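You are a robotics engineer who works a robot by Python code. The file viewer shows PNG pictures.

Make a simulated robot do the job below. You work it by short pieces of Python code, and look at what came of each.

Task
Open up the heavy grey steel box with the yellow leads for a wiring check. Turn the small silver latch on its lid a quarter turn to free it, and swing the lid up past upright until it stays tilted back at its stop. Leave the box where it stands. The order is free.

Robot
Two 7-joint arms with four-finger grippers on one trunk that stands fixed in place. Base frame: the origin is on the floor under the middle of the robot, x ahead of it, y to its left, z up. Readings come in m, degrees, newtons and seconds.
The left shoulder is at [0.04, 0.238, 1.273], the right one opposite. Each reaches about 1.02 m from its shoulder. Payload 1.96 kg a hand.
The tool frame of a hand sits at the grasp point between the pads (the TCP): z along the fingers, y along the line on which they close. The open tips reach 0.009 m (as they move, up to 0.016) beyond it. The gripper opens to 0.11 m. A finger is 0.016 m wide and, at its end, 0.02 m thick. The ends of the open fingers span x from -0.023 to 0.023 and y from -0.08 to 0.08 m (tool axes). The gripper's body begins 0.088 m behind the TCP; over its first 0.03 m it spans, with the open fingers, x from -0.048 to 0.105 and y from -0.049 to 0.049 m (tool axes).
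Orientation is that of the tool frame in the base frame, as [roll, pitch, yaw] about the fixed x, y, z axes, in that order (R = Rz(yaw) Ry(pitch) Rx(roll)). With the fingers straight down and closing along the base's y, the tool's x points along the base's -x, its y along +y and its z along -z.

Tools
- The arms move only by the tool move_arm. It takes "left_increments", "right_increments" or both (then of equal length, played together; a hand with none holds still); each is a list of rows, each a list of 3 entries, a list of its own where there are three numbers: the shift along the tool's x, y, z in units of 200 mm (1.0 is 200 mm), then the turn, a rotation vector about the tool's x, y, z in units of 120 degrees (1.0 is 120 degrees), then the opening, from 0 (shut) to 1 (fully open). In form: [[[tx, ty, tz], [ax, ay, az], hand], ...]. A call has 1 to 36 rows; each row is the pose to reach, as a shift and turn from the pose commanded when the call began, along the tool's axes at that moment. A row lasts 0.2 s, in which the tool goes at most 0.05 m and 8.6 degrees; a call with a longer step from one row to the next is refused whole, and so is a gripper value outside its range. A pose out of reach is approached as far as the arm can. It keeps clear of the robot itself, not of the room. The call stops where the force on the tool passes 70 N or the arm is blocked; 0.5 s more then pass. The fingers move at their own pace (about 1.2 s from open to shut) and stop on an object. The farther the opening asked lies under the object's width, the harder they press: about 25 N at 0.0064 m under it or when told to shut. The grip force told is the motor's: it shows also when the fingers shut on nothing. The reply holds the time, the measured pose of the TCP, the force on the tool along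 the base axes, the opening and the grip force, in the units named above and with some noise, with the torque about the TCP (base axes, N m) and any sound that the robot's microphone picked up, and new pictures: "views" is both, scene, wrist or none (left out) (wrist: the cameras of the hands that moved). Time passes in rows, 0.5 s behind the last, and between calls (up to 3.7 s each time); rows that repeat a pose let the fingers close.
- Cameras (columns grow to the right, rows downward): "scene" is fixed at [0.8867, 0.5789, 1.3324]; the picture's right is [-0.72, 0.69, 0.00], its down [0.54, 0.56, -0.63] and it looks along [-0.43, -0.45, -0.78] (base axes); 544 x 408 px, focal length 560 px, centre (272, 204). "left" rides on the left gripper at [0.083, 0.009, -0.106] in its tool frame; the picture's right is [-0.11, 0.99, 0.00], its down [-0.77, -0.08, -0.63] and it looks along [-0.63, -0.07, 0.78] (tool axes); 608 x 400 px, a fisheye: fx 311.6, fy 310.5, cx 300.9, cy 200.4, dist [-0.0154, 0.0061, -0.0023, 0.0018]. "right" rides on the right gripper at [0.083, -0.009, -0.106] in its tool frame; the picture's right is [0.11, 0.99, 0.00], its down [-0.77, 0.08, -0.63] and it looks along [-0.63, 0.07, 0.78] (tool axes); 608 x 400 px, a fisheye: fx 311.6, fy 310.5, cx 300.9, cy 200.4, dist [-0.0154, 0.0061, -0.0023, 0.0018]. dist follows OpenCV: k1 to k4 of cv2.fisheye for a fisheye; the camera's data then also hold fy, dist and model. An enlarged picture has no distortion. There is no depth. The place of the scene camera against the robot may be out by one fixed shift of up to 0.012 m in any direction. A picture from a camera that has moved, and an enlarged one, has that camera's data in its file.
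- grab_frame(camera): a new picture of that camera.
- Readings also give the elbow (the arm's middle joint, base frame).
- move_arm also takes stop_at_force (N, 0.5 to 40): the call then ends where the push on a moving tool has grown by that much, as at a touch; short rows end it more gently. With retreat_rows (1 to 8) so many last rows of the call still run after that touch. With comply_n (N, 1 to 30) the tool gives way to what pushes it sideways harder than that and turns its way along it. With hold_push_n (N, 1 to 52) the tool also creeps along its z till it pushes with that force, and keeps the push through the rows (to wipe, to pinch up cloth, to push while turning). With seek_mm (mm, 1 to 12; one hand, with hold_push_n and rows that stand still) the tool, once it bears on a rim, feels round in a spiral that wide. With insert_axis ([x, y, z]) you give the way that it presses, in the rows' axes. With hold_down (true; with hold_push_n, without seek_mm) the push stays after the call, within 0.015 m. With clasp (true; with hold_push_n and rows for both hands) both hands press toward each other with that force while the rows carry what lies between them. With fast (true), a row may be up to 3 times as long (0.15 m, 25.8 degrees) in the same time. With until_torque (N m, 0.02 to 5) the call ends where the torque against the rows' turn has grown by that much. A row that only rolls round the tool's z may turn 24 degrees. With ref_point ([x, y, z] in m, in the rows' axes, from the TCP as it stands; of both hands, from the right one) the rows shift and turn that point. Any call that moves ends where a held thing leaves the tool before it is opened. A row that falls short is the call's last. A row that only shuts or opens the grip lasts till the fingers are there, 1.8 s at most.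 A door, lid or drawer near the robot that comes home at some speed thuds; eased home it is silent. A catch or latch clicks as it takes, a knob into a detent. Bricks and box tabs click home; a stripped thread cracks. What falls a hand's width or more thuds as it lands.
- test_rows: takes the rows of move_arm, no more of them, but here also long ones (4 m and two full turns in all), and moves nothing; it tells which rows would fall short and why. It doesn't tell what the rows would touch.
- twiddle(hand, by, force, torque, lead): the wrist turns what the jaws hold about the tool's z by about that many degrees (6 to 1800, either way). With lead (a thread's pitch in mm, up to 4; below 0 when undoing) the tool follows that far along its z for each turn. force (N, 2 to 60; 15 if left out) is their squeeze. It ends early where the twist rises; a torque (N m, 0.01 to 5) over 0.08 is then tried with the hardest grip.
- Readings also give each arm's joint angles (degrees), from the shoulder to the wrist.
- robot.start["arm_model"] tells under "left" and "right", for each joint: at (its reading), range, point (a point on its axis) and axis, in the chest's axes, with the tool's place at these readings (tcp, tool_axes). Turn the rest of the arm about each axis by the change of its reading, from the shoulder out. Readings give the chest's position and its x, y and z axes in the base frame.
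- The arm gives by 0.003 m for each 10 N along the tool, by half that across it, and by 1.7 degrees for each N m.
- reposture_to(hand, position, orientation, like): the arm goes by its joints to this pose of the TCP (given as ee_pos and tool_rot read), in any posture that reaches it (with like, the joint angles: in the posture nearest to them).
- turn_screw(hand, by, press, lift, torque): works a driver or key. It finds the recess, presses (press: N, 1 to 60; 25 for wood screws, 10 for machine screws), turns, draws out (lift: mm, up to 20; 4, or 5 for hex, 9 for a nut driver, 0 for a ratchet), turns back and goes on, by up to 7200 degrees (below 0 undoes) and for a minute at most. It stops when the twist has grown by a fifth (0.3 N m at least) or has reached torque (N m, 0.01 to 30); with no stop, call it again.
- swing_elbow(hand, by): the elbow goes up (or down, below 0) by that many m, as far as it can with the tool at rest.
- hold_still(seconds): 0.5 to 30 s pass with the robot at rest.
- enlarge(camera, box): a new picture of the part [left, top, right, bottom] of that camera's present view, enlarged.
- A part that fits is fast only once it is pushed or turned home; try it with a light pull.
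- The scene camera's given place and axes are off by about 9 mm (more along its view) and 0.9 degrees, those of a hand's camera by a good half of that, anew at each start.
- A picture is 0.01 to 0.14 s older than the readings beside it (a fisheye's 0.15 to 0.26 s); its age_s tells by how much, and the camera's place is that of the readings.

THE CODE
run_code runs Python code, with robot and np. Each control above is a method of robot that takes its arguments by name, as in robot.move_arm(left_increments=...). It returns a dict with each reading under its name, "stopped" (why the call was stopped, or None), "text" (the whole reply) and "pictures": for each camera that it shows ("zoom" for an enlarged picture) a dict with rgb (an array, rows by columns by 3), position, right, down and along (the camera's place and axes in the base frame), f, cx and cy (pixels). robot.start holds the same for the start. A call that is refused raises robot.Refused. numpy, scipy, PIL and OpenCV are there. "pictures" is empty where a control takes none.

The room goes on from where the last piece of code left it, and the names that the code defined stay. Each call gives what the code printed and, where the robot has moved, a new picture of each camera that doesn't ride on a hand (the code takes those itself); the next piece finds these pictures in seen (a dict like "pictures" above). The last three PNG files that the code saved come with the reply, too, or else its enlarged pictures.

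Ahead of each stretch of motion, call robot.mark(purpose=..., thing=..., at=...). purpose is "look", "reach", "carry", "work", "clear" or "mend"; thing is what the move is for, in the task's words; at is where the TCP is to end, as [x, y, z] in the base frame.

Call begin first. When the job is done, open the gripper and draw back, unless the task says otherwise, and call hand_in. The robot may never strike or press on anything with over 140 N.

Request:
begin()

```text
The code runs in /workdir/runs/start0.
clock: 0.0
left_ee_pos: [0.4933, 0.4868, 0.8874]
left_tool_rot: [-179.9, -0.1, -159.6]
left_contact_force: [-0.4, 1.5, 0.1]
left_wrist_torque: [0.01, 0.01, 0.0]
left_grip_width: 0.1101
left_grip_force: 0.0
left_joint angles: [34.9, 65.0, -41.2, 104.4, 106.0, -111.8, 86.6]
left_elbow: [0.1779, 0.6317, 1.116]
right_ee_pos: [0.6929, -0.0003, 0.9354]
right_tool_rot: [180.0, -0.1, -159.6]
right_contact_force: [-0.5, 1.0, 0.1]
right_wrist_torque: [0.02, 0.0, 0.01]
right_grip_width: 0.11
right_grip_force: 0.1
right_joint angles: [79.5, 8.0, -88.3, 64.1, 113.0, -103.6, 68.3]
right_elbow: [0.4744, -0.2657, 1.1977]
chest position: [0.0004, -0.0002, 1.2731]
chest axes: [[1.0, 0.0, 0.0], [0.0, 1.0, 0.0], [0.0, 0.0, 1.0]]
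at 0 s; pictures: scene
```

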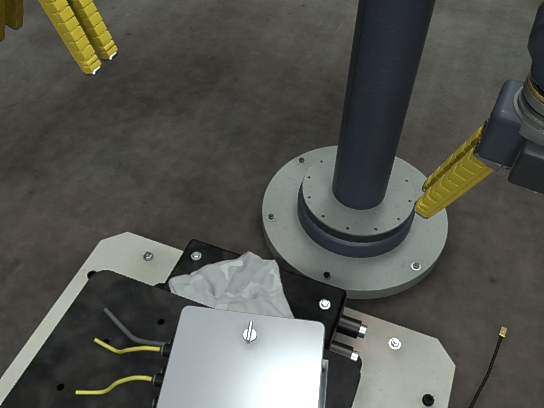

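```python
from PIL import Image
print(robot.start.keys())
print(robot.start['arm_model'])
def sv(p,name,s=1):
    im=Image.fromarray(p['rgb'])
    if s!=1: im=im.resize((int(im.width*s),int(im.height*s)),Image.LANCZOS)
    im.save(name)
P0={}
for c in ['scene','left','right']:
    r=robot.grab_frame(camera=c)
    p=r['pictures'][c]; P0[c]=p
    print(c,{k:v for k,v in p.items() if k!='rgb'})
    sv(p,c+'.png',2)
```

```text
dict_keys(['stopped', 'text', 'clock', 'left_ee_pos', 'left_tool_rot', 'left_contact_force', 'left_wrist_torque', 'left_grip_width', 'left_grip_force', 'left_joint angles', 'left_elbow', 'right_ee_pos', 'right_tool_rot', 'right_contact_force', 'right_wrist_torque', 'right_grip_width', 'right_grip_force', 'right_joint angles', 'right_elbow', 'chest position', 'chest axes', 'pictures', 'arm_model'])
{'left': {'at': [34.9, 65.04, -41.21, 104.39, 105.97, -111.81, 86.6], 'range': [[-66.0, 170.0], [-23.0, 147.0], [-147.0, 147.0], [2.0, 144.0], [-164.0, 164.0], [-164.0, 164.0], [-172.0, 172.0]], 'point': [[0.04, 0.1611, 0.0], [0.04, 0.2383, 0.0], [0.0721, 0.3587, -0.0459], [0.1786, 0.6303, -0.1551], [0.2896, 0.6027, -0.1636], [0.4925, 0.4872, -0.1569], [0.4925, 0.4872, -0.2119]], 'axis': [[0.0, -1.0, 0.0], [0.8202, 0.0, 0.5721], [-0.2414, -0.9066, 0.3461], [-0.1501, -0.3175, -0.9363], [-0.8686, 0.4946, -0.0285], [-0.7918, -0.3506, 0.5002], [0.0, 0.0, 1.0]], 'slides': [False, False, False, False, False, False, False], 'tcp': [0.4925, 0.4872, -0.3848], 'tool_axes': [[-0.9368, -0.3499, 0.0], [-0.3499, 0.9368, 0.0], [0.0, 0.0, -1.0]]}, 'right': {'at': [79.54, 7.97, -88.26, 64.13, 112.97, -103.57, 68.34], 'range': [[-66.0, 170.0], [-23.0, 147.0], [-147.0, 147.0], [2.0, 144.0], [-164.0, 164.0], [-164.0, 164.0], [-172.0, 172.0]], 'point': [[0.04, -0.1611, 0.0], [0.04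, -0.2383, 0.0], [0.1693, -0.2567, -0.0239], [0.4757, -0.2669, -0.0794], [0.5633, -0.1941, -0.0929], [0.6924, -0.0001, -0.1103], [0.6924, -0.0001, -0.1653]], 'axis': [[0.0, -1.0, 0.0], [-0.1815, 0.0, -0.9834], [0.9739, -0.1386, -0.1797], [0.1772, -0.0301, 0.9837], [0.5525, 0.8302, -0.0741], [0.8658, -0.0183, -0.5001], [0.0001, 0.0001, -1.0]], 'slides': [False, False, False, False, False, False, False], 'tcp': [0.6924, -0.0001, -0.3381], 'tool_axes': [[-0.937, -0.3492, -0.0001], [-0.3492, 0.937, 0.0001], [0.0001, 0.0001, -1.0]]}}
scene {'position': array([0.8867, 0.5789, 1.3324]), 'right': array([-0.7234,  0.6904,  0.    ]), 'down': array([ 0.5389,  0.5646, -0.6252]), 'along': array([-0.4316, -0.4523, -0.7805]), 'f': 560.5, 'cx': 272.0, 'cy': 204.0, 'age_s': 0.036}
left {'position': array([0.4118, 0.4672, 0.9924]), 'right': array([-2.471e-01,  9.690e-01,  5.000e-04]), 'down': array([0.7527, 0.1916, 0.6298]), 'along': array([ 0.6102,  0.156 , -0.7767]), 'f': 311.6, 'cx': 300.9, 'cy': 200.4, 'fy': 310.5, 'dist': array([-0.0154,  0.0061, -0.0023,  0.0018]), 'model': 'fisheye', 'age_s': 0.194}
right {'position': array([ 0.6176, -0.0385,  1.0406]), 'right': array([-4.476e-01,  8.942e-01, -5.000e-04]), 'down': array([0.6944, 0.348 , 0.6299]), 'along': array([ 0.5634,  0.2816, -0.7767]), 'f': 311.6, 'cx': 300.9, 'cy': 200.4, 'fy': 310.5, 'dist': array([-0.0154,  0.0061, -0.0023,  0.0018]), 'model': 'fisheye', 'age_s': 0.196}
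at 0 s; pictures: scene.png, left.png, right.png
```

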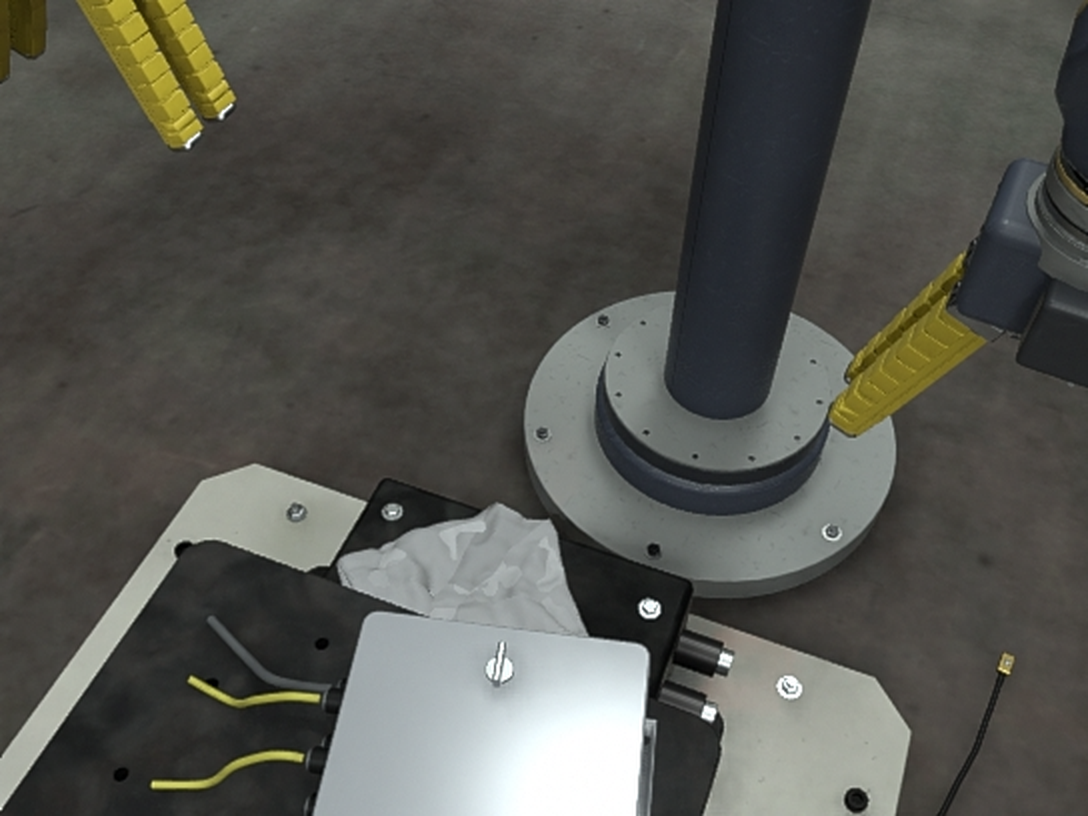

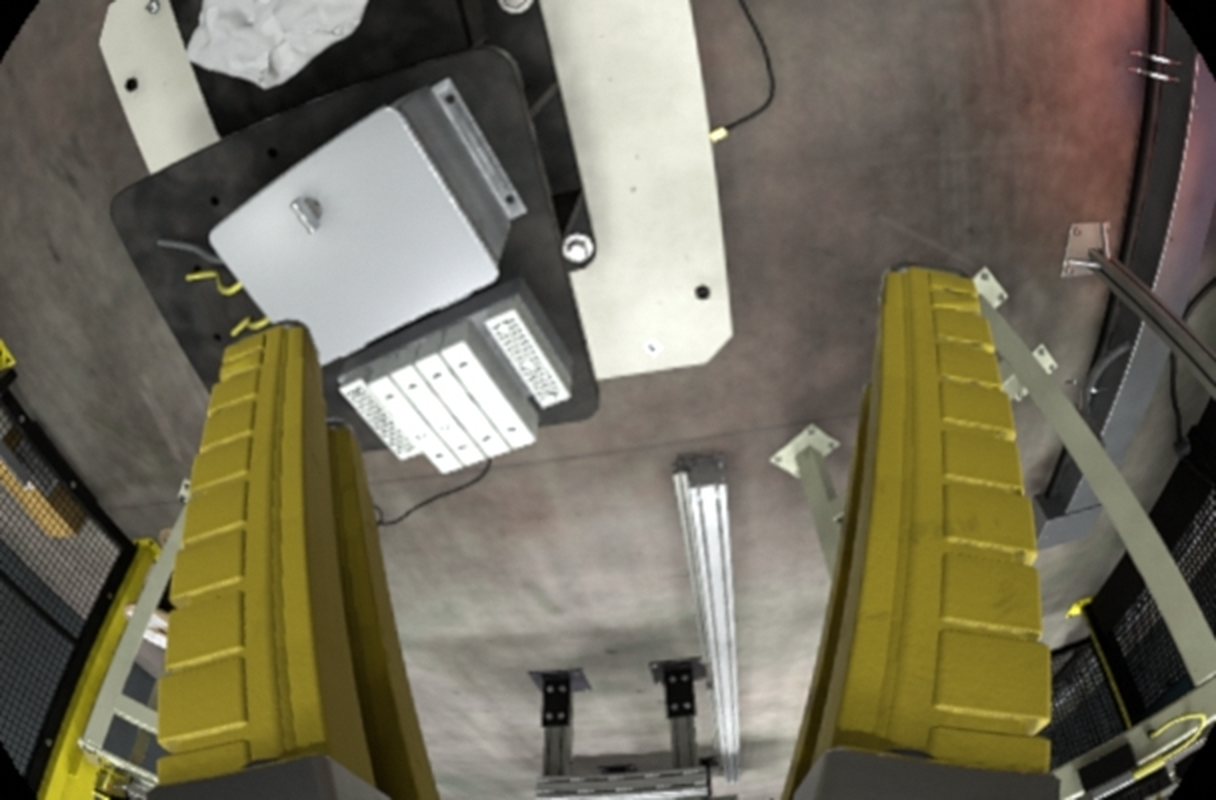

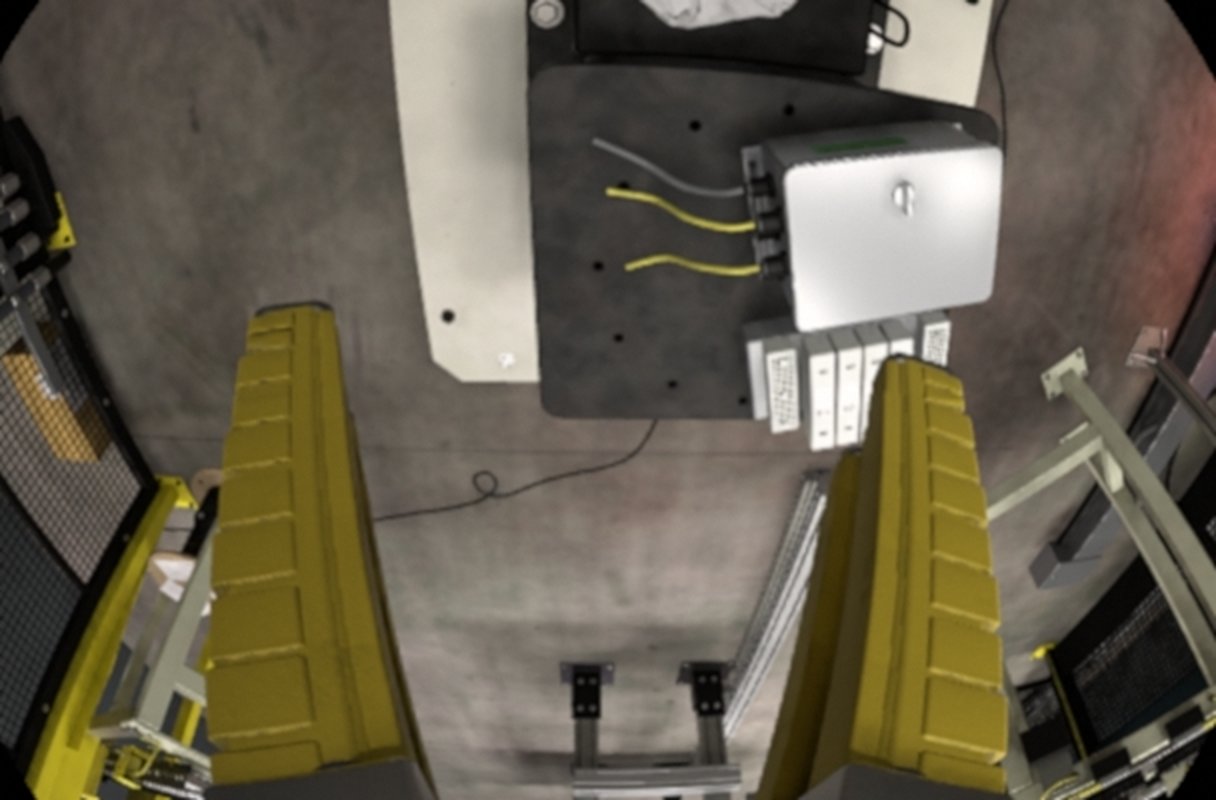

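```python
Z={}
for c,b in [('scene',[140,270,360,408]),('left',[80,20,300,220]),('right',[350,40,520,190])]:
    r=robot.enlarge(camera=c,box=b)
    p=r['pictures']['zoom']; Z[c]=p
    print(c,p['rgb'].shape,{k:v for k,v in p.items() if k!='rgb'})
    sv(p,'z'+c+'.png')
```

```text
scene (408, 544, 3) {'position': array([0.8867, 0.5789, 1.3324]), 'right': array([-0.7234,  0.6904,  0.    ]), 'down': array([ 0.5389,  0.5646, -0.6252]), 'along': array([-0.4316, -0.4523, -0.7805]), 'f': 1385.9, 'cx': 326.4, 'cy': -96.4, 'age_s': 0.036}
left (608, 608, 3) {'position': array([0.4118, 0.4672, 0.9924]), 'right': array([-2.471e-01,  9.690e-01,  5.000e-04]), 'down': array([0.7527, 0.1916, 0.6298]), 'along': array([ 0.6102,  0.156 , -0.7767]), 'f': 594.0, 'cx': 609.4, 'cy': 530.7, 'age_s': 0.194}
right (608, 608, 3) {'position': array([ 0.6176, -0.0385,  1.0406]), 'right': array([-4.476e-01,  8.942e-01, -5.000e-04]), 'down': array([0.6944, 0.348 , 0.6299]), 'along': array([ 0.5634,  0.2816, -0.7767]), 'f': 745.3, 'cx': -118.7, 'cy': 583.4, 'age_s': 0.196}
at 0 s; pictures: zscene.png, zleft.png, zright.png
```

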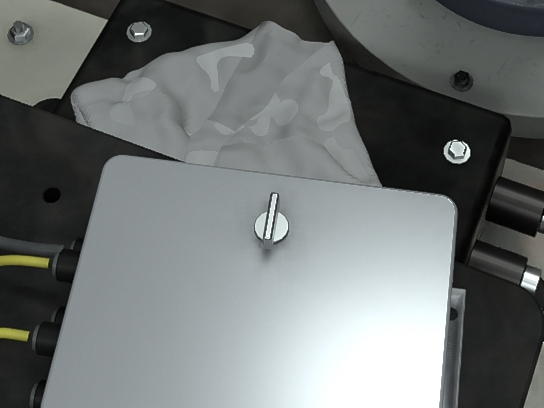

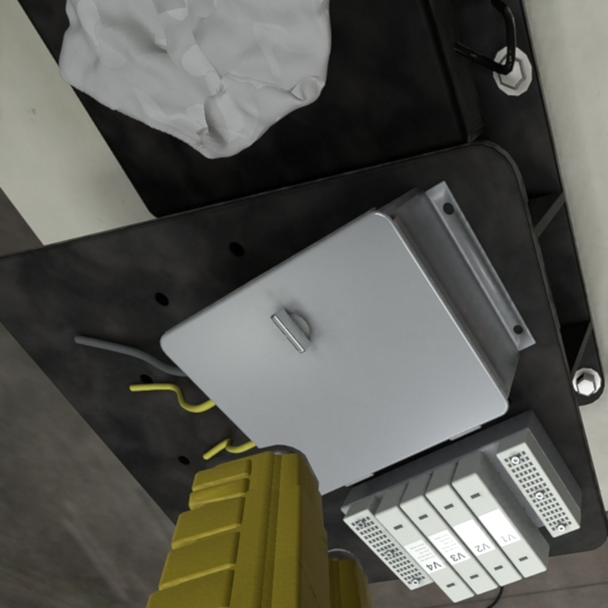

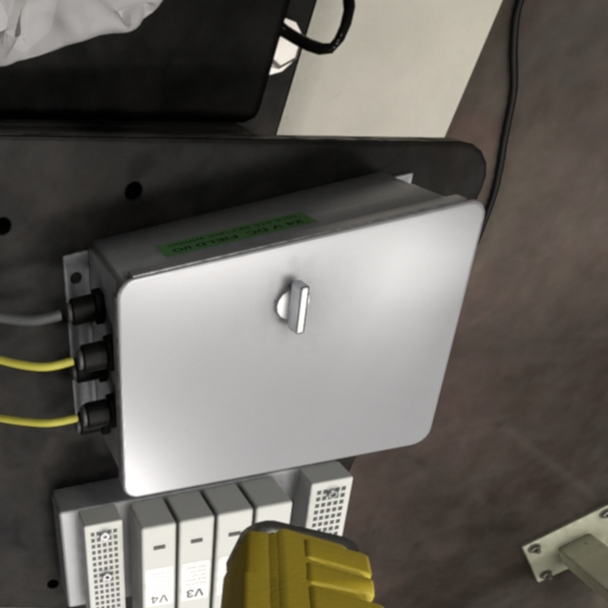

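```python
Z2={}
for c,b in [('scene',[220,305,280,355]),('left',[123,78,183,138]),('right',[422,70,482,130])]:
    r=robot.enlarge(camera=c,box=b)
    p=r['pictures']['zoom']; Z2[c]=p
    print(c,p['rgb'].shape,{k:v for k,v in p.items() if k in('f','cx','cy')})
    sv(p,'z'+c+'.png')
```

```text
scene (408, 544, 3) {'f': 4573.6, 'cx': 451.5, 'cy': -824.2}
left (608, 608, 3) {'f': 2126.4, 'cx': 1467.6, 'cy': 1039.1}
right (608, 608, 3) {'f': 2061.9, 'cx': -863.4, 'cy': 1087.3}
at 0 s; pictures: zscene.png, zleft.png, zright.png
```

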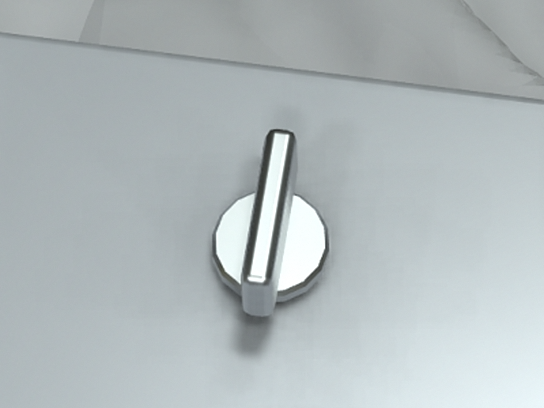

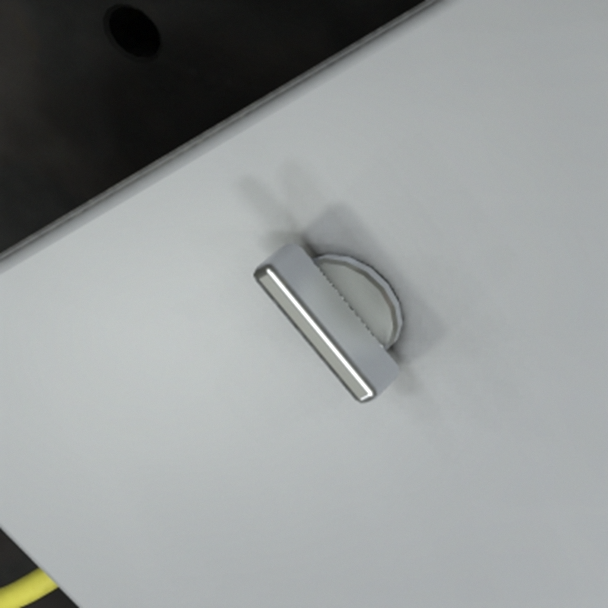

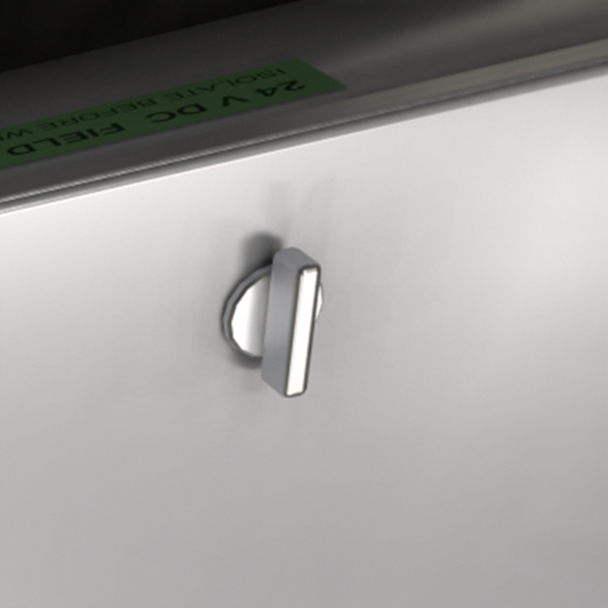

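```python
import cv2
from scipy.spatial.transform import Rotation as Rot
np.set_printoptions(precision=4,suppress=True)
def ray(p,u,v):
    if p.get('model')=='fisheye':
        K=np.array([[p['f'],0,p['cx']],[0,p['fy'],p['cy']],[0,0,1]])
        x,y=cv2.fisheye.undistortPoints(np.array([[[u,v]]],float),K,np.array(p['dist']))[0,0]
    else:
        x,y=(u-p['cx'])/p['f'],(v-p['cy'])/p['f']
    d=np.array(p['along'])+x*np.array(p['right'])+y*np.array(p['down'])
    return np.array(p['position']),d/np.linalg.norm(d)
def tri(rs):
    A=np.zeros((3,3));b=np.zeros(3)
    for o,d in rs:
        M=np.eye(3)-np.outer(d,d);A+=M;b+=M@o
    X=np.linalg.solve(A,b)
    return X,np.array([np.linalg.norm(np.cross(X-o,d)) for o,d in rs])
def proj(p,X):
    d=np.array(X)-p['position'];c=np.array([d@p['right'],d@p['down'],d@p['along']])
    if p.get('model')=='fisheye':
        K=np.array([[p['f'],0,p['cx']],[0,p['fy'],p['cy']],[0,0,1]])
        return cv2.fisheye.distortPoints(np.array([[c[:2]/c[2]]]),K,np.array(p['dist']))[0,0]
    return np.array([p['cx']+p['f']*c[0]/c[2],p['cy']+p['f']*c[1]/c[2]])
def onz(r,z):
    o,d=r;return o+d*(z-o[2])/d[2]
print('wing near',tri([ray(Z2['scene'],281,133),ray(Z2['left'],263,270),ray(Z2['right'],309,269)]))
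print('wing far',tri([ray(Z2['scene'],258,280),ray(Z2['left'],368,398),ray(Z2['right'],295,394)]))
print('wing near LR',tri([ray(Z2['left'],263,270),ray(Z2['right'],309,269)]))
print('wing far LR',tri([ray(Z2['left'],368,398),ray(Z2['right'],295,394)]))
print('disc',tri([ray(Z2['scene'],270,243),ray(Z2['left'],350,305),ray(Z2['right'],276,310)]))
print('c near right',tri([ray(Z['scene'],107,154),ray(Z['left'],157,340),ray(Z['right'],118,280)]))
print('c near left',tri([ray(Z['scene'],458,197),ray(Z['left'],381,207),ray(Z['right'],486,198)]))
print('c far left',tri([ray(Z['left'],511,410),ray(Z['right'],427,441)]))
print('flange hole near left',tri([ray(Z['scene'],453,314),ray(Z['left'],449,208)]))
print('plate hole',tri([ray(Z['scene'],51,195),ray(Z['left'],237,249),ray(Z['right'],134,190)]))
```

```text
wing near (array([0.6307, 0.2678, 0.5485]), array([0.0049, 0.009 , 0.0059]))
wing far (array([0.6539, 0.2869, 0.5487]), array([0.0048, 0.0087, 0.0058]))
wing near LR (array([0.6273, 0.267 , 0.5537]), array([0.0067, 0.0067]))
wing far LR (array([0.6503, 0.286 , 0.554 ]), array([0.0065, 0.0065]))
disc (array([0.642 , 0.2776, 0.5326]), array([0.0052, 0.0091, 0.0062]))
c near right (array([0.6837, 0.1657, 0.5286]), array([0.0053, 0.0086, 0.0059]))
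c near left (array([0.5412, 0.3403, 0.5279]), array([0.0053, 0.0094, 0.0055]))
c far left (array([0.6704, 0.4472, 0.5346]), array([0.0061, 0.0061]))
flange hole near left (array([0.5561, 0.3578, 0.3881]), array([0.0038, 0.0038]))
plate hole (array([0.6639, 0.1563, 0.4252]), array([0.066 , 0.0384, 0.0339]))
at 0 s; pictures: none, as the robot has not moved
```

```python
Z3={}
for n,c,b in [('a','right',[365,55,425,115]),('b','left',[175,30,235,90]),('c','left',[205,105,265,165])]:
    r=robot.enlarge(camera=c,box=b)
    p=r['pictures']['zoom']; Z3[n]=p
    print(c,p['rgb'].shape,{k:v for k,v in p.items() if k in('f','cx','cy')})
    im=(255*(p['rgb']/255.)**0.7).astype(np.uint8)
    Image.fromarray(im).resize((1216,1216),Image.LANCZOS).save('z'+n+'.png')
```

```text
right (608, 608, 3) {'f': 2268.1, 'cx': -461.2, 'cy': 1243.2}
left (608, 608, 3) {'f': 2170.4, 'cx': 1074.3, 'cy': 1429.1}
left (608, 608, 3) {'f': 2268.1, 'cx': 809.5, 'cy': 807.9}
at 0 s; pictures: za.png, zb.png, zc.png
```

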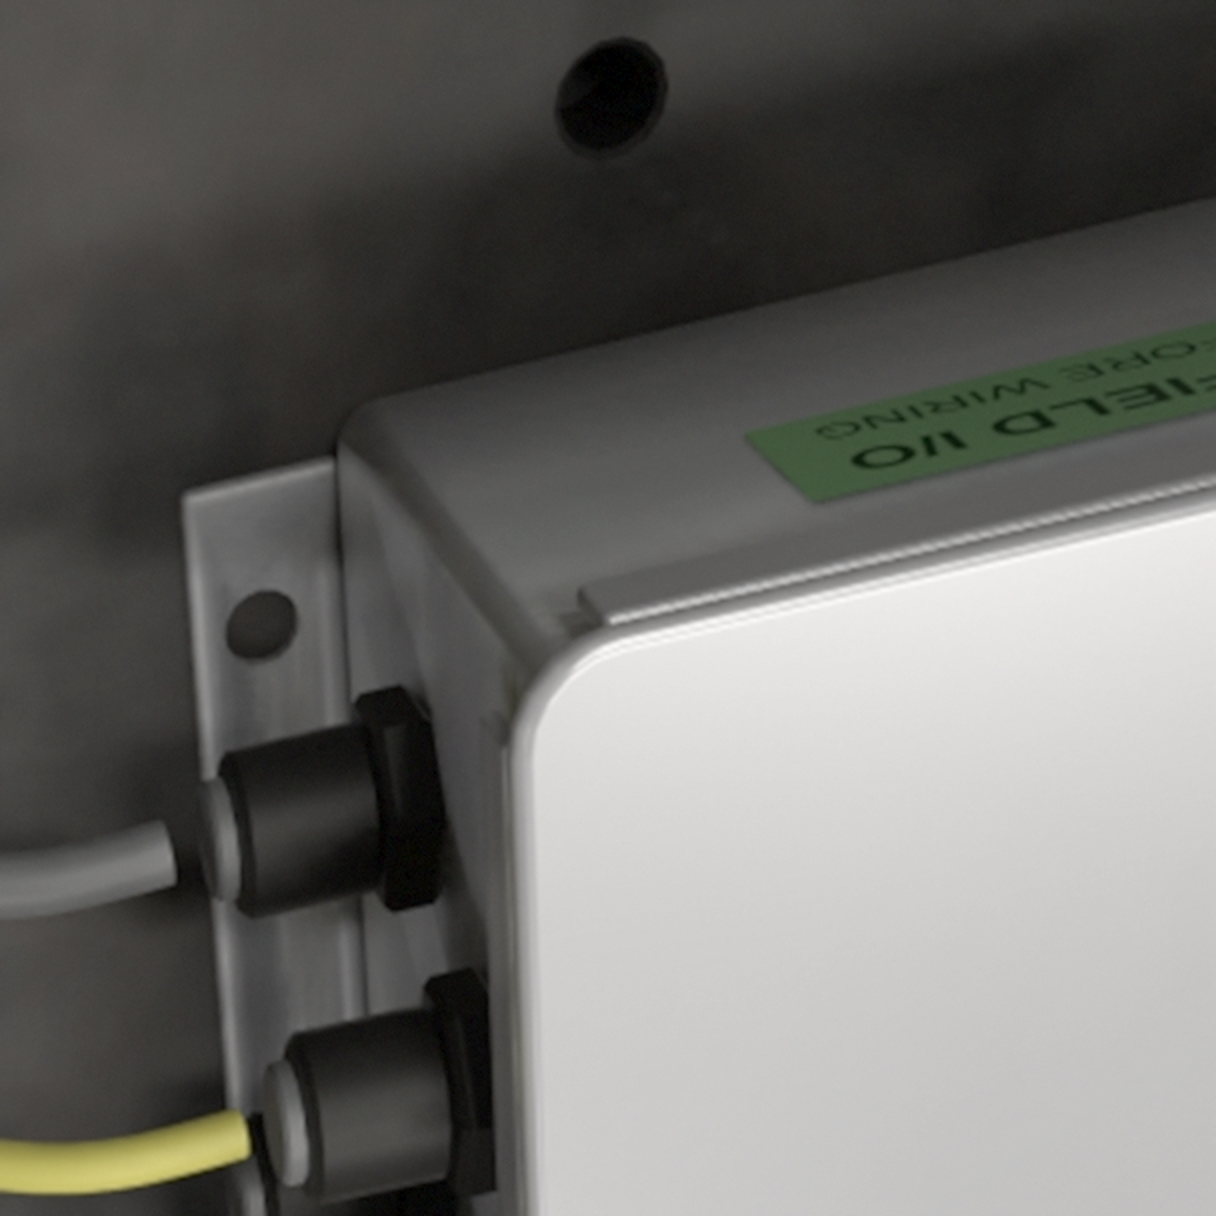

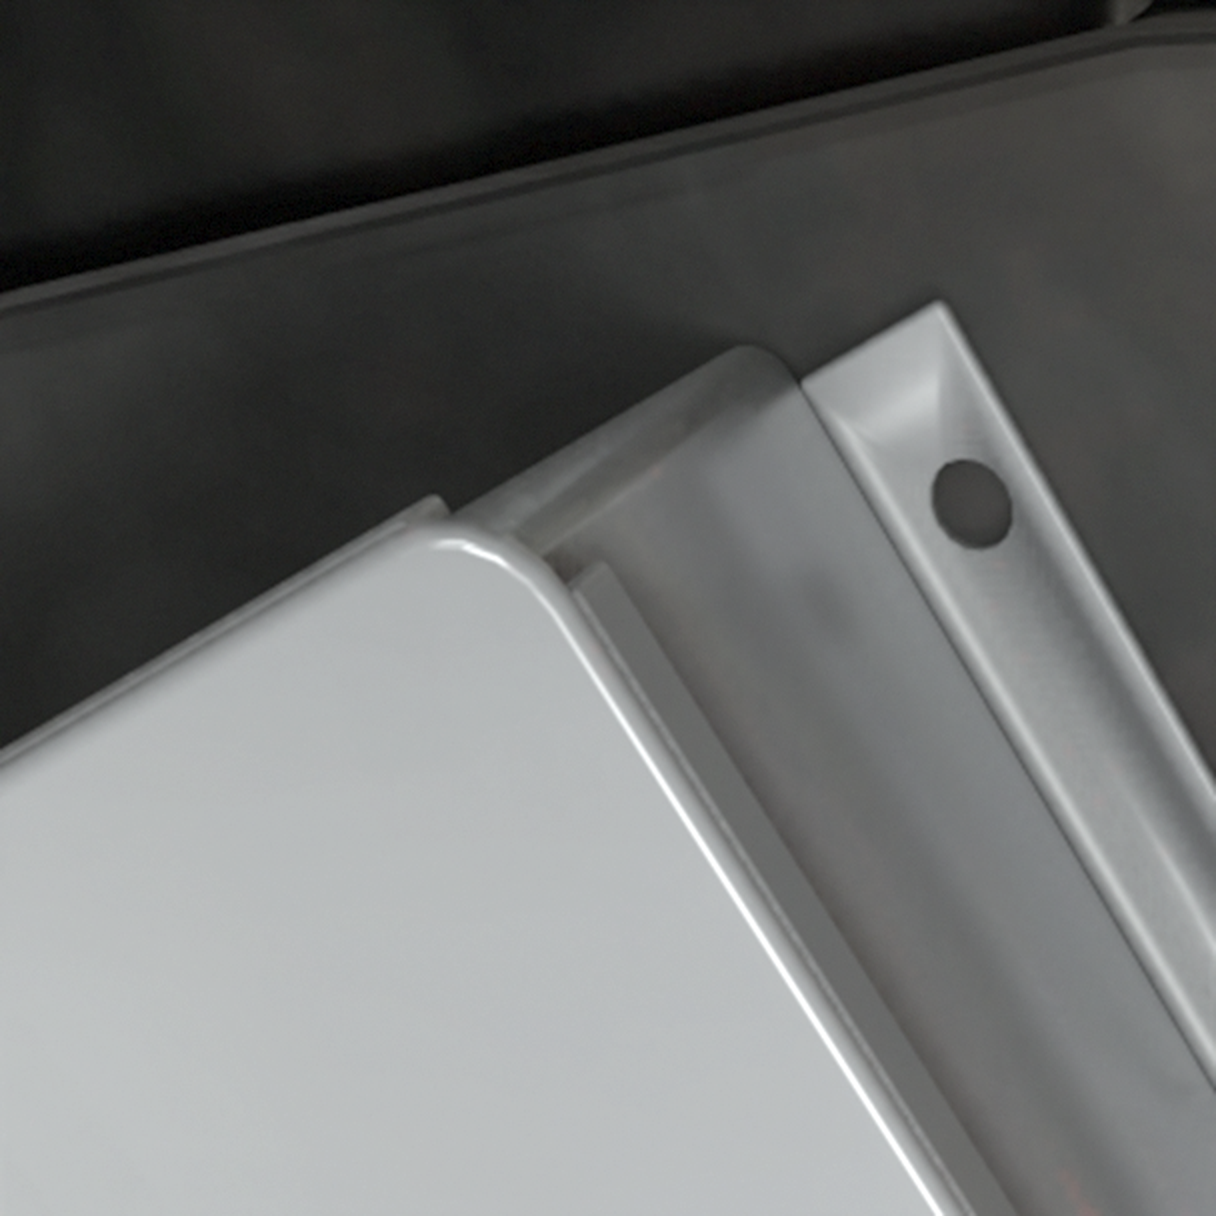

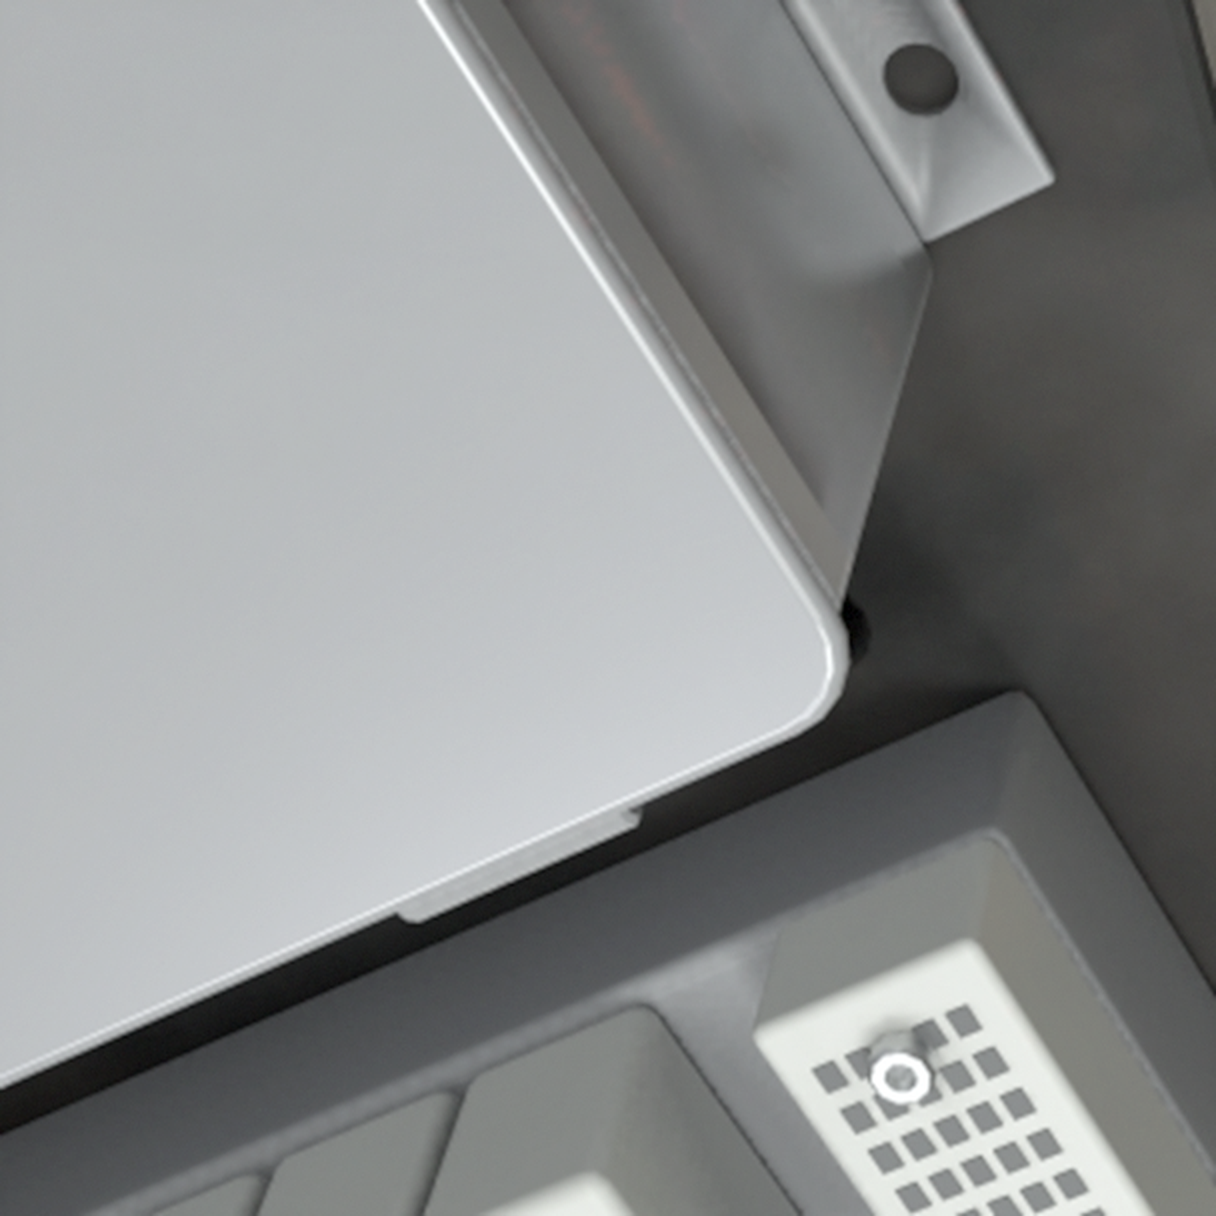

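```python
print('plate hole A',tri([ray(Z['scene'],51,195),ray(Z['left'],162,299),ray(Z['right'],3,226)]))
print('plate hole B',tri([ray(Z['left'],237,249),ray(Z['right'],134,190)]))
print('grey lead end',tri([ray(P0['scene'],105,310),ray(Z['left'],77,340),ray(P0['right'],297.5,71)]))
print('yellow end',tri([ray(P0['scene'],95,340),ray(Z['left'],131,387),ray(P0['right'],304,95)]))
print('flange corner',tri([ray(Z['left'],444,181),ray(Z['right'],412,174)]))
print('black box corner',tri([ray(Z['left'],468,143),ray(Z['right'],254,120)]))
print('bolt',tri([ray(Z['left'],512,70),ray(Z['right'],280,47)]))
for n,c,b in [('d','scene',[40,10,140,85]),('e','scene',[400,120,520,230]),('f','left',[90,140,210,260])]:
    r=robot.enlarge(camera=c,box=b)
    p=r['pictures']['zoom']; Z3[n]=p
    im=(255*(p['rgb']/255.)**0.7).astype(np.uint8)
    Image.fromarray(im).resize((im.shape[1]*2,im.shape[0]*2),Image.LANCZOS).save('z'+n+'.png')
```

```text
plate hole A (array([0.7051, 0.106 , 0.4157]), array([0.0061, 0.0107, 0.0072]))
plate hole B (array([0.6357, 0.1818, 0.4223]), array([0.0077, 0.0077]))
grey lead end (array([0.7652, 0.0227, 0.4242]), array([0.0062, 0.0117, 0.008 ]))
yellow end (array([0.8089, 0.0583, 0.4199]), array([0.007 , 0.0112, 0.0078]))
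flange corner (array([0.5357, 0.3575, 0.424 ]), array([0.0075, 0.0075]))
black box corner (array([0.5415, 0.3341, 0.1827]), array([0.0091, 0.0091]))
bolt (array([0.4698, 0.3601, 0.0699]), array([0.0097, 0.0097]))
at 0 s; pictures: zd.png, ze.png, zf.png
```

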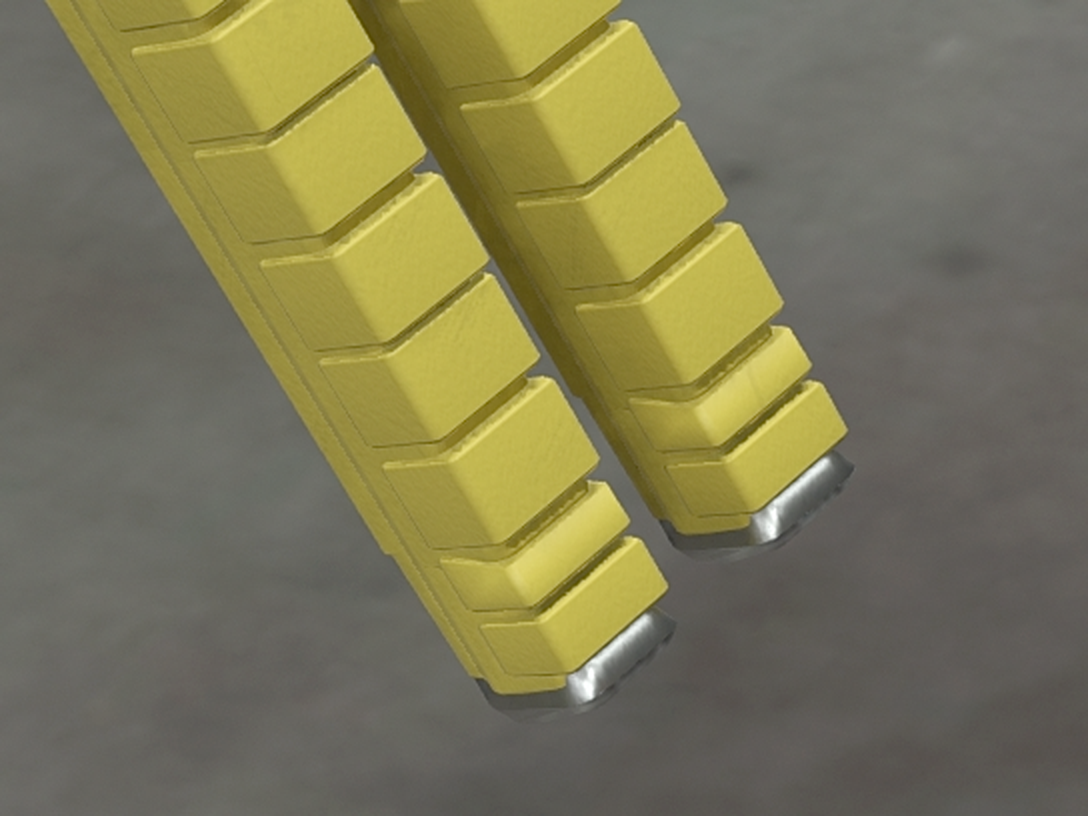

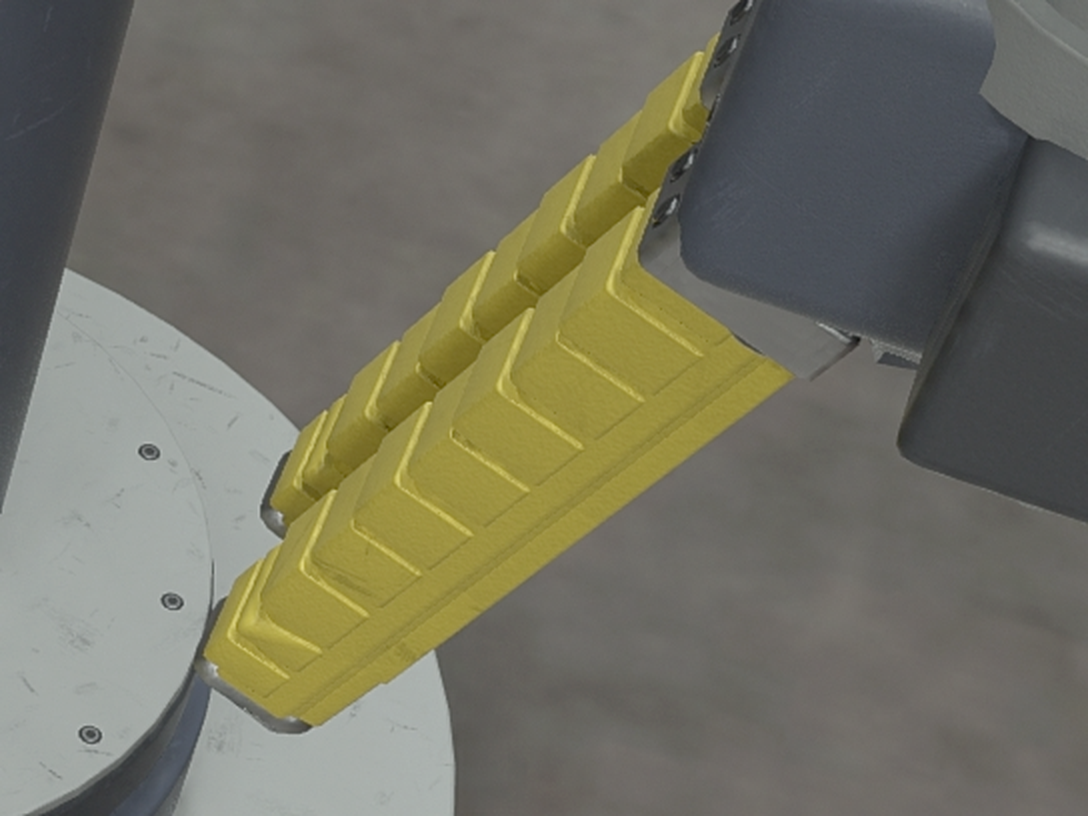

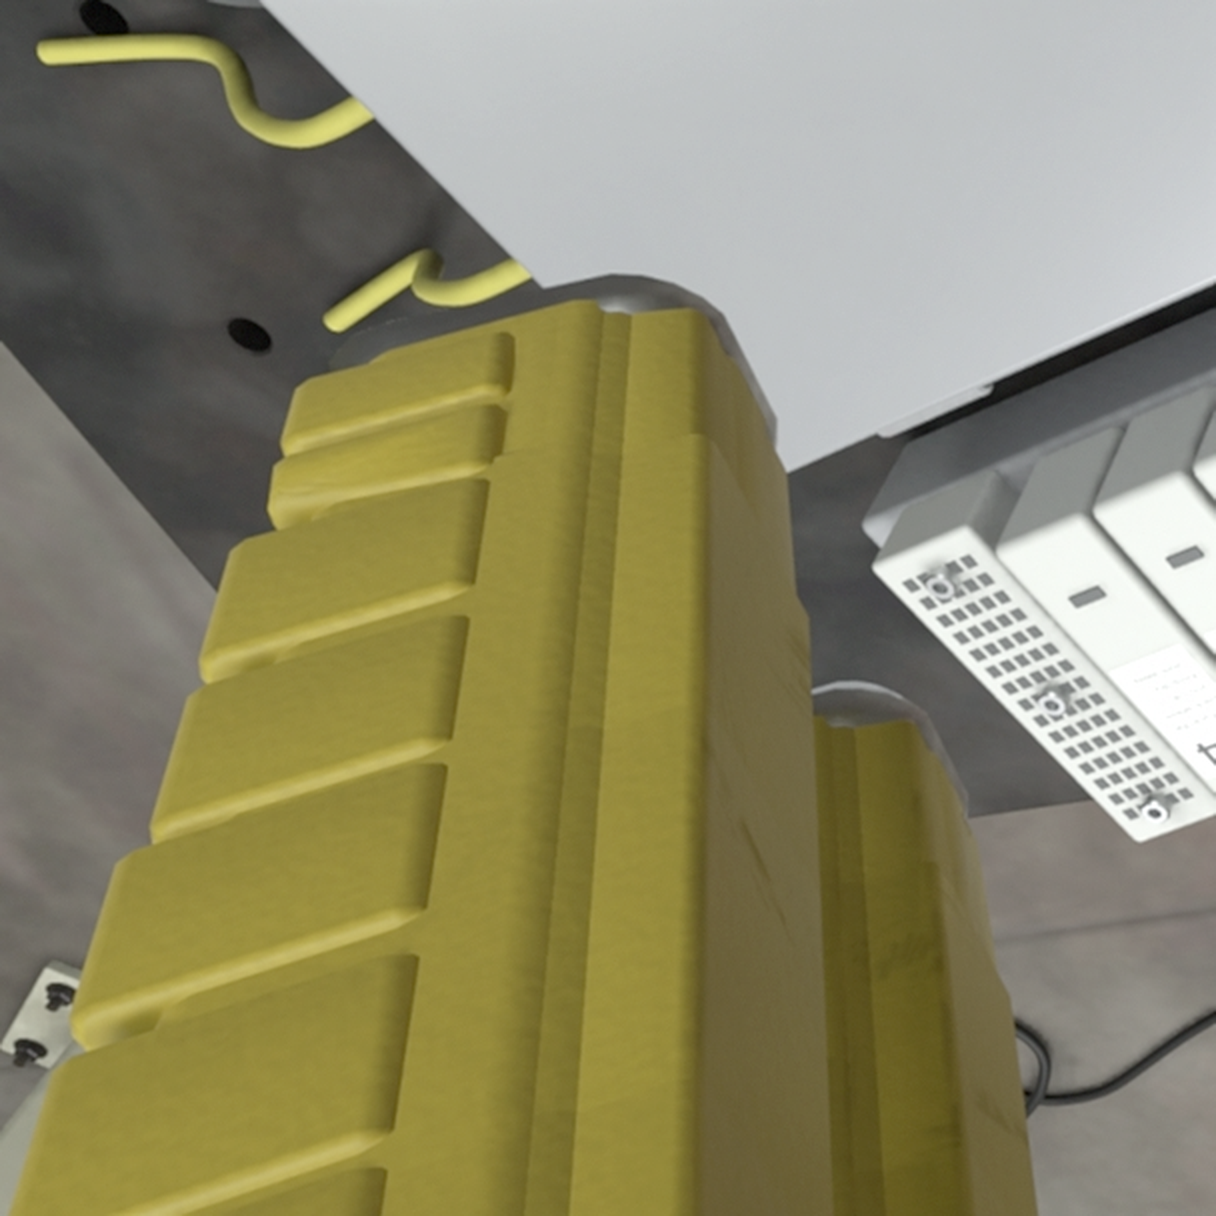

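```python
from scipy.spatial.transform import Slerp
AM=robot.start['arm_model']['left']
cmdP=np.array(AM['tcp'])+[0,0,1.273]
cmdR=Rot.from_matrix(np.array(AM['tool_axes']).T)
cmdG=1.0
def rows_of(poses,P=None,R=None):
    P=cmdP if P is None else P; R=cmdR if R is None else R
    return [[(R.inv().apply(p-P)/0.2).tolist(),(np.degrees((R.inv()*r).as_rotvec())/120).tolist(),float(g)] for p,r,g in poses]
yaw=np.radians(39.4)
U=np.array([np.cos(yaw),np.sin(yaw),0]);V=np.array([-np.sin(yaw),np.cos(yaw),0]);W=np.array([0,0,1.])
def RX(x,z):
    z=np.array(z)/np.linalg.norm(z);x=np.array(x)-z*(np.array(x)@z);x/=np.linalg.norm(x)
    return Rot.from_matrix(np.array([x,np.cross(z,x),z]).T)
def rz(a): return Rot.from_rotvec(W*np.radians(a))
L=np.array([0.642,0.277,0.552])
Rg=RX(-U,-W)
def hookR(p,s): return RX(s*V,U*np.cos(np.radians(p))-W*np.sin(np.radians(p)))
for s in (1,-1):
    poses=[(L+[0,0,0.07],Rg,.4),(L,Rg,.4),(L-[0,0,.008],Rg,.4),(L,rz(-45*s)*Rg,0),(L,rz(-90*s)*Rg,0),(L+[0,0,0.03],rz(-90*s)*Rg,0.4)]
    E=L+0.06*V;E[2]=0.53
    H=E+0.13*U
    poses+=[(E-0.07*U+0.03*W,hookR(55,s),.4),(E-0.055*U-0.0*W,hookR(25,s),.4)]
    for th,p in [(30,30),(60,45),(90,60),(115,70)]:
        poses.append((H+0.165*(-U*np.cos(np.radians(th))+W*np.sin(np.radians(th))),hookR(p,s),.4))
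    r=robot.test_rows(left_increments=rows_of(poses))
    print(s,r['text'])
```

```text
1 every row is in reach
-1 left hand would fall short: row 8, 9 (row 8: joint 7 at its end (1 is at the shoulder); short by 0.015 m and 15.0 degrees; another posture of the arm reaches the last pose)
at 0 s; pictures: scene
```

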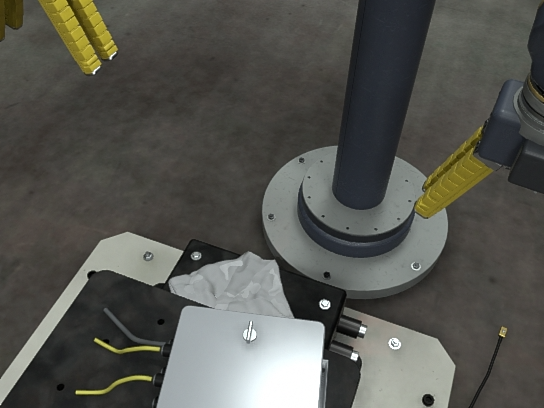

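```python
def ease(n): return [(1-np.cos(np.pi*(i+1)/n))/2 for i in range(n)]
def meas(r):
    return np.array(r['left_ee_pos']),Rot.from_euler('xyz',r['left_tool_rot'],degrees=True)
def go(poses,**kw):
    global cmdP,cmdR,cmdG,last
    r=robot.move_arm(left_increments=rows_of(poses),**kw); last=r
    if r['stopped']: cmdP,cmdR=meas(r)
    else: cmdP,cmdR=poses[-1][0].copy(),poses[-1][1]
    cmdG=poses[-1][2]
    print('\n'.join(l for l in r['text'].split('\n') if not l.startswith(('right','chest'))))
    return r
def bez(pts,t):
    pts=[np.array(p,float) for p in pts]
    while len(pts)>1: pts=[a*(1-t)+b*t for a,b in zip(pts,pts[1:])]
    return pts[0]
def path(pts,R1,g1,n,P0_=None,R0=None,g0=None):
    P0_=cmdP if P0_ is None else P0_;R0=cmdR if R0 is None else R0;g0=cmdG if g0 is None else g0
    s=Slerp([0,1],Rot.concatenate([R0,R1]))
    return [(bez([P0_]+list(pts),t),s(min(t,1)),g0+(g1-g0)*t) for t in ease(n)]
T=np.array([0.641,0.277,0.60])
robot.mark(purpose='reach',thing='small silver latch',at=[0.641,0.277,0.553])
r=go(path([T+[0,0,0.12],T],Rg,0.35,15))
A={}
A['left']=robot.grab_frame(camera='left')['pictures']['left']
sv(A['left'],'left.png',2)
A['zs']=robot.enlarge(camera='scene',box=[170,260,330,380])['pictures']['zoom'];sv(A['zs'],'zs.png',2)
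A['zr']=robot.enlarge(camera='right',box=[415,55,525,165])['pictures']['zoom'];sv(A['zr'],'zr.png',2)
```

```text
clock: 3.5
left_ee_pos: [0.6409, 0.276, 0.5998]
left_tool_rot: [180.0, 0.1, -140.5]
left_contact_force: [-0.2, -0.6, -0.5]
left_wrist_torque: [0.0, -0.01, -0.04]
left_grip_width: 0.0405
left_grip_force: 3.4
left_joint angles: [40.3, 18.8, -49.5, 47.0, 67.8, -84.5, 82.9]
left_elbow: [0.3339, 0.359, 0.9591]
left joints allow a turn about the tool's z of: [250.0, -90.0]
at 4 s; pictures: scene, left.png, zs.png, zr.png
```

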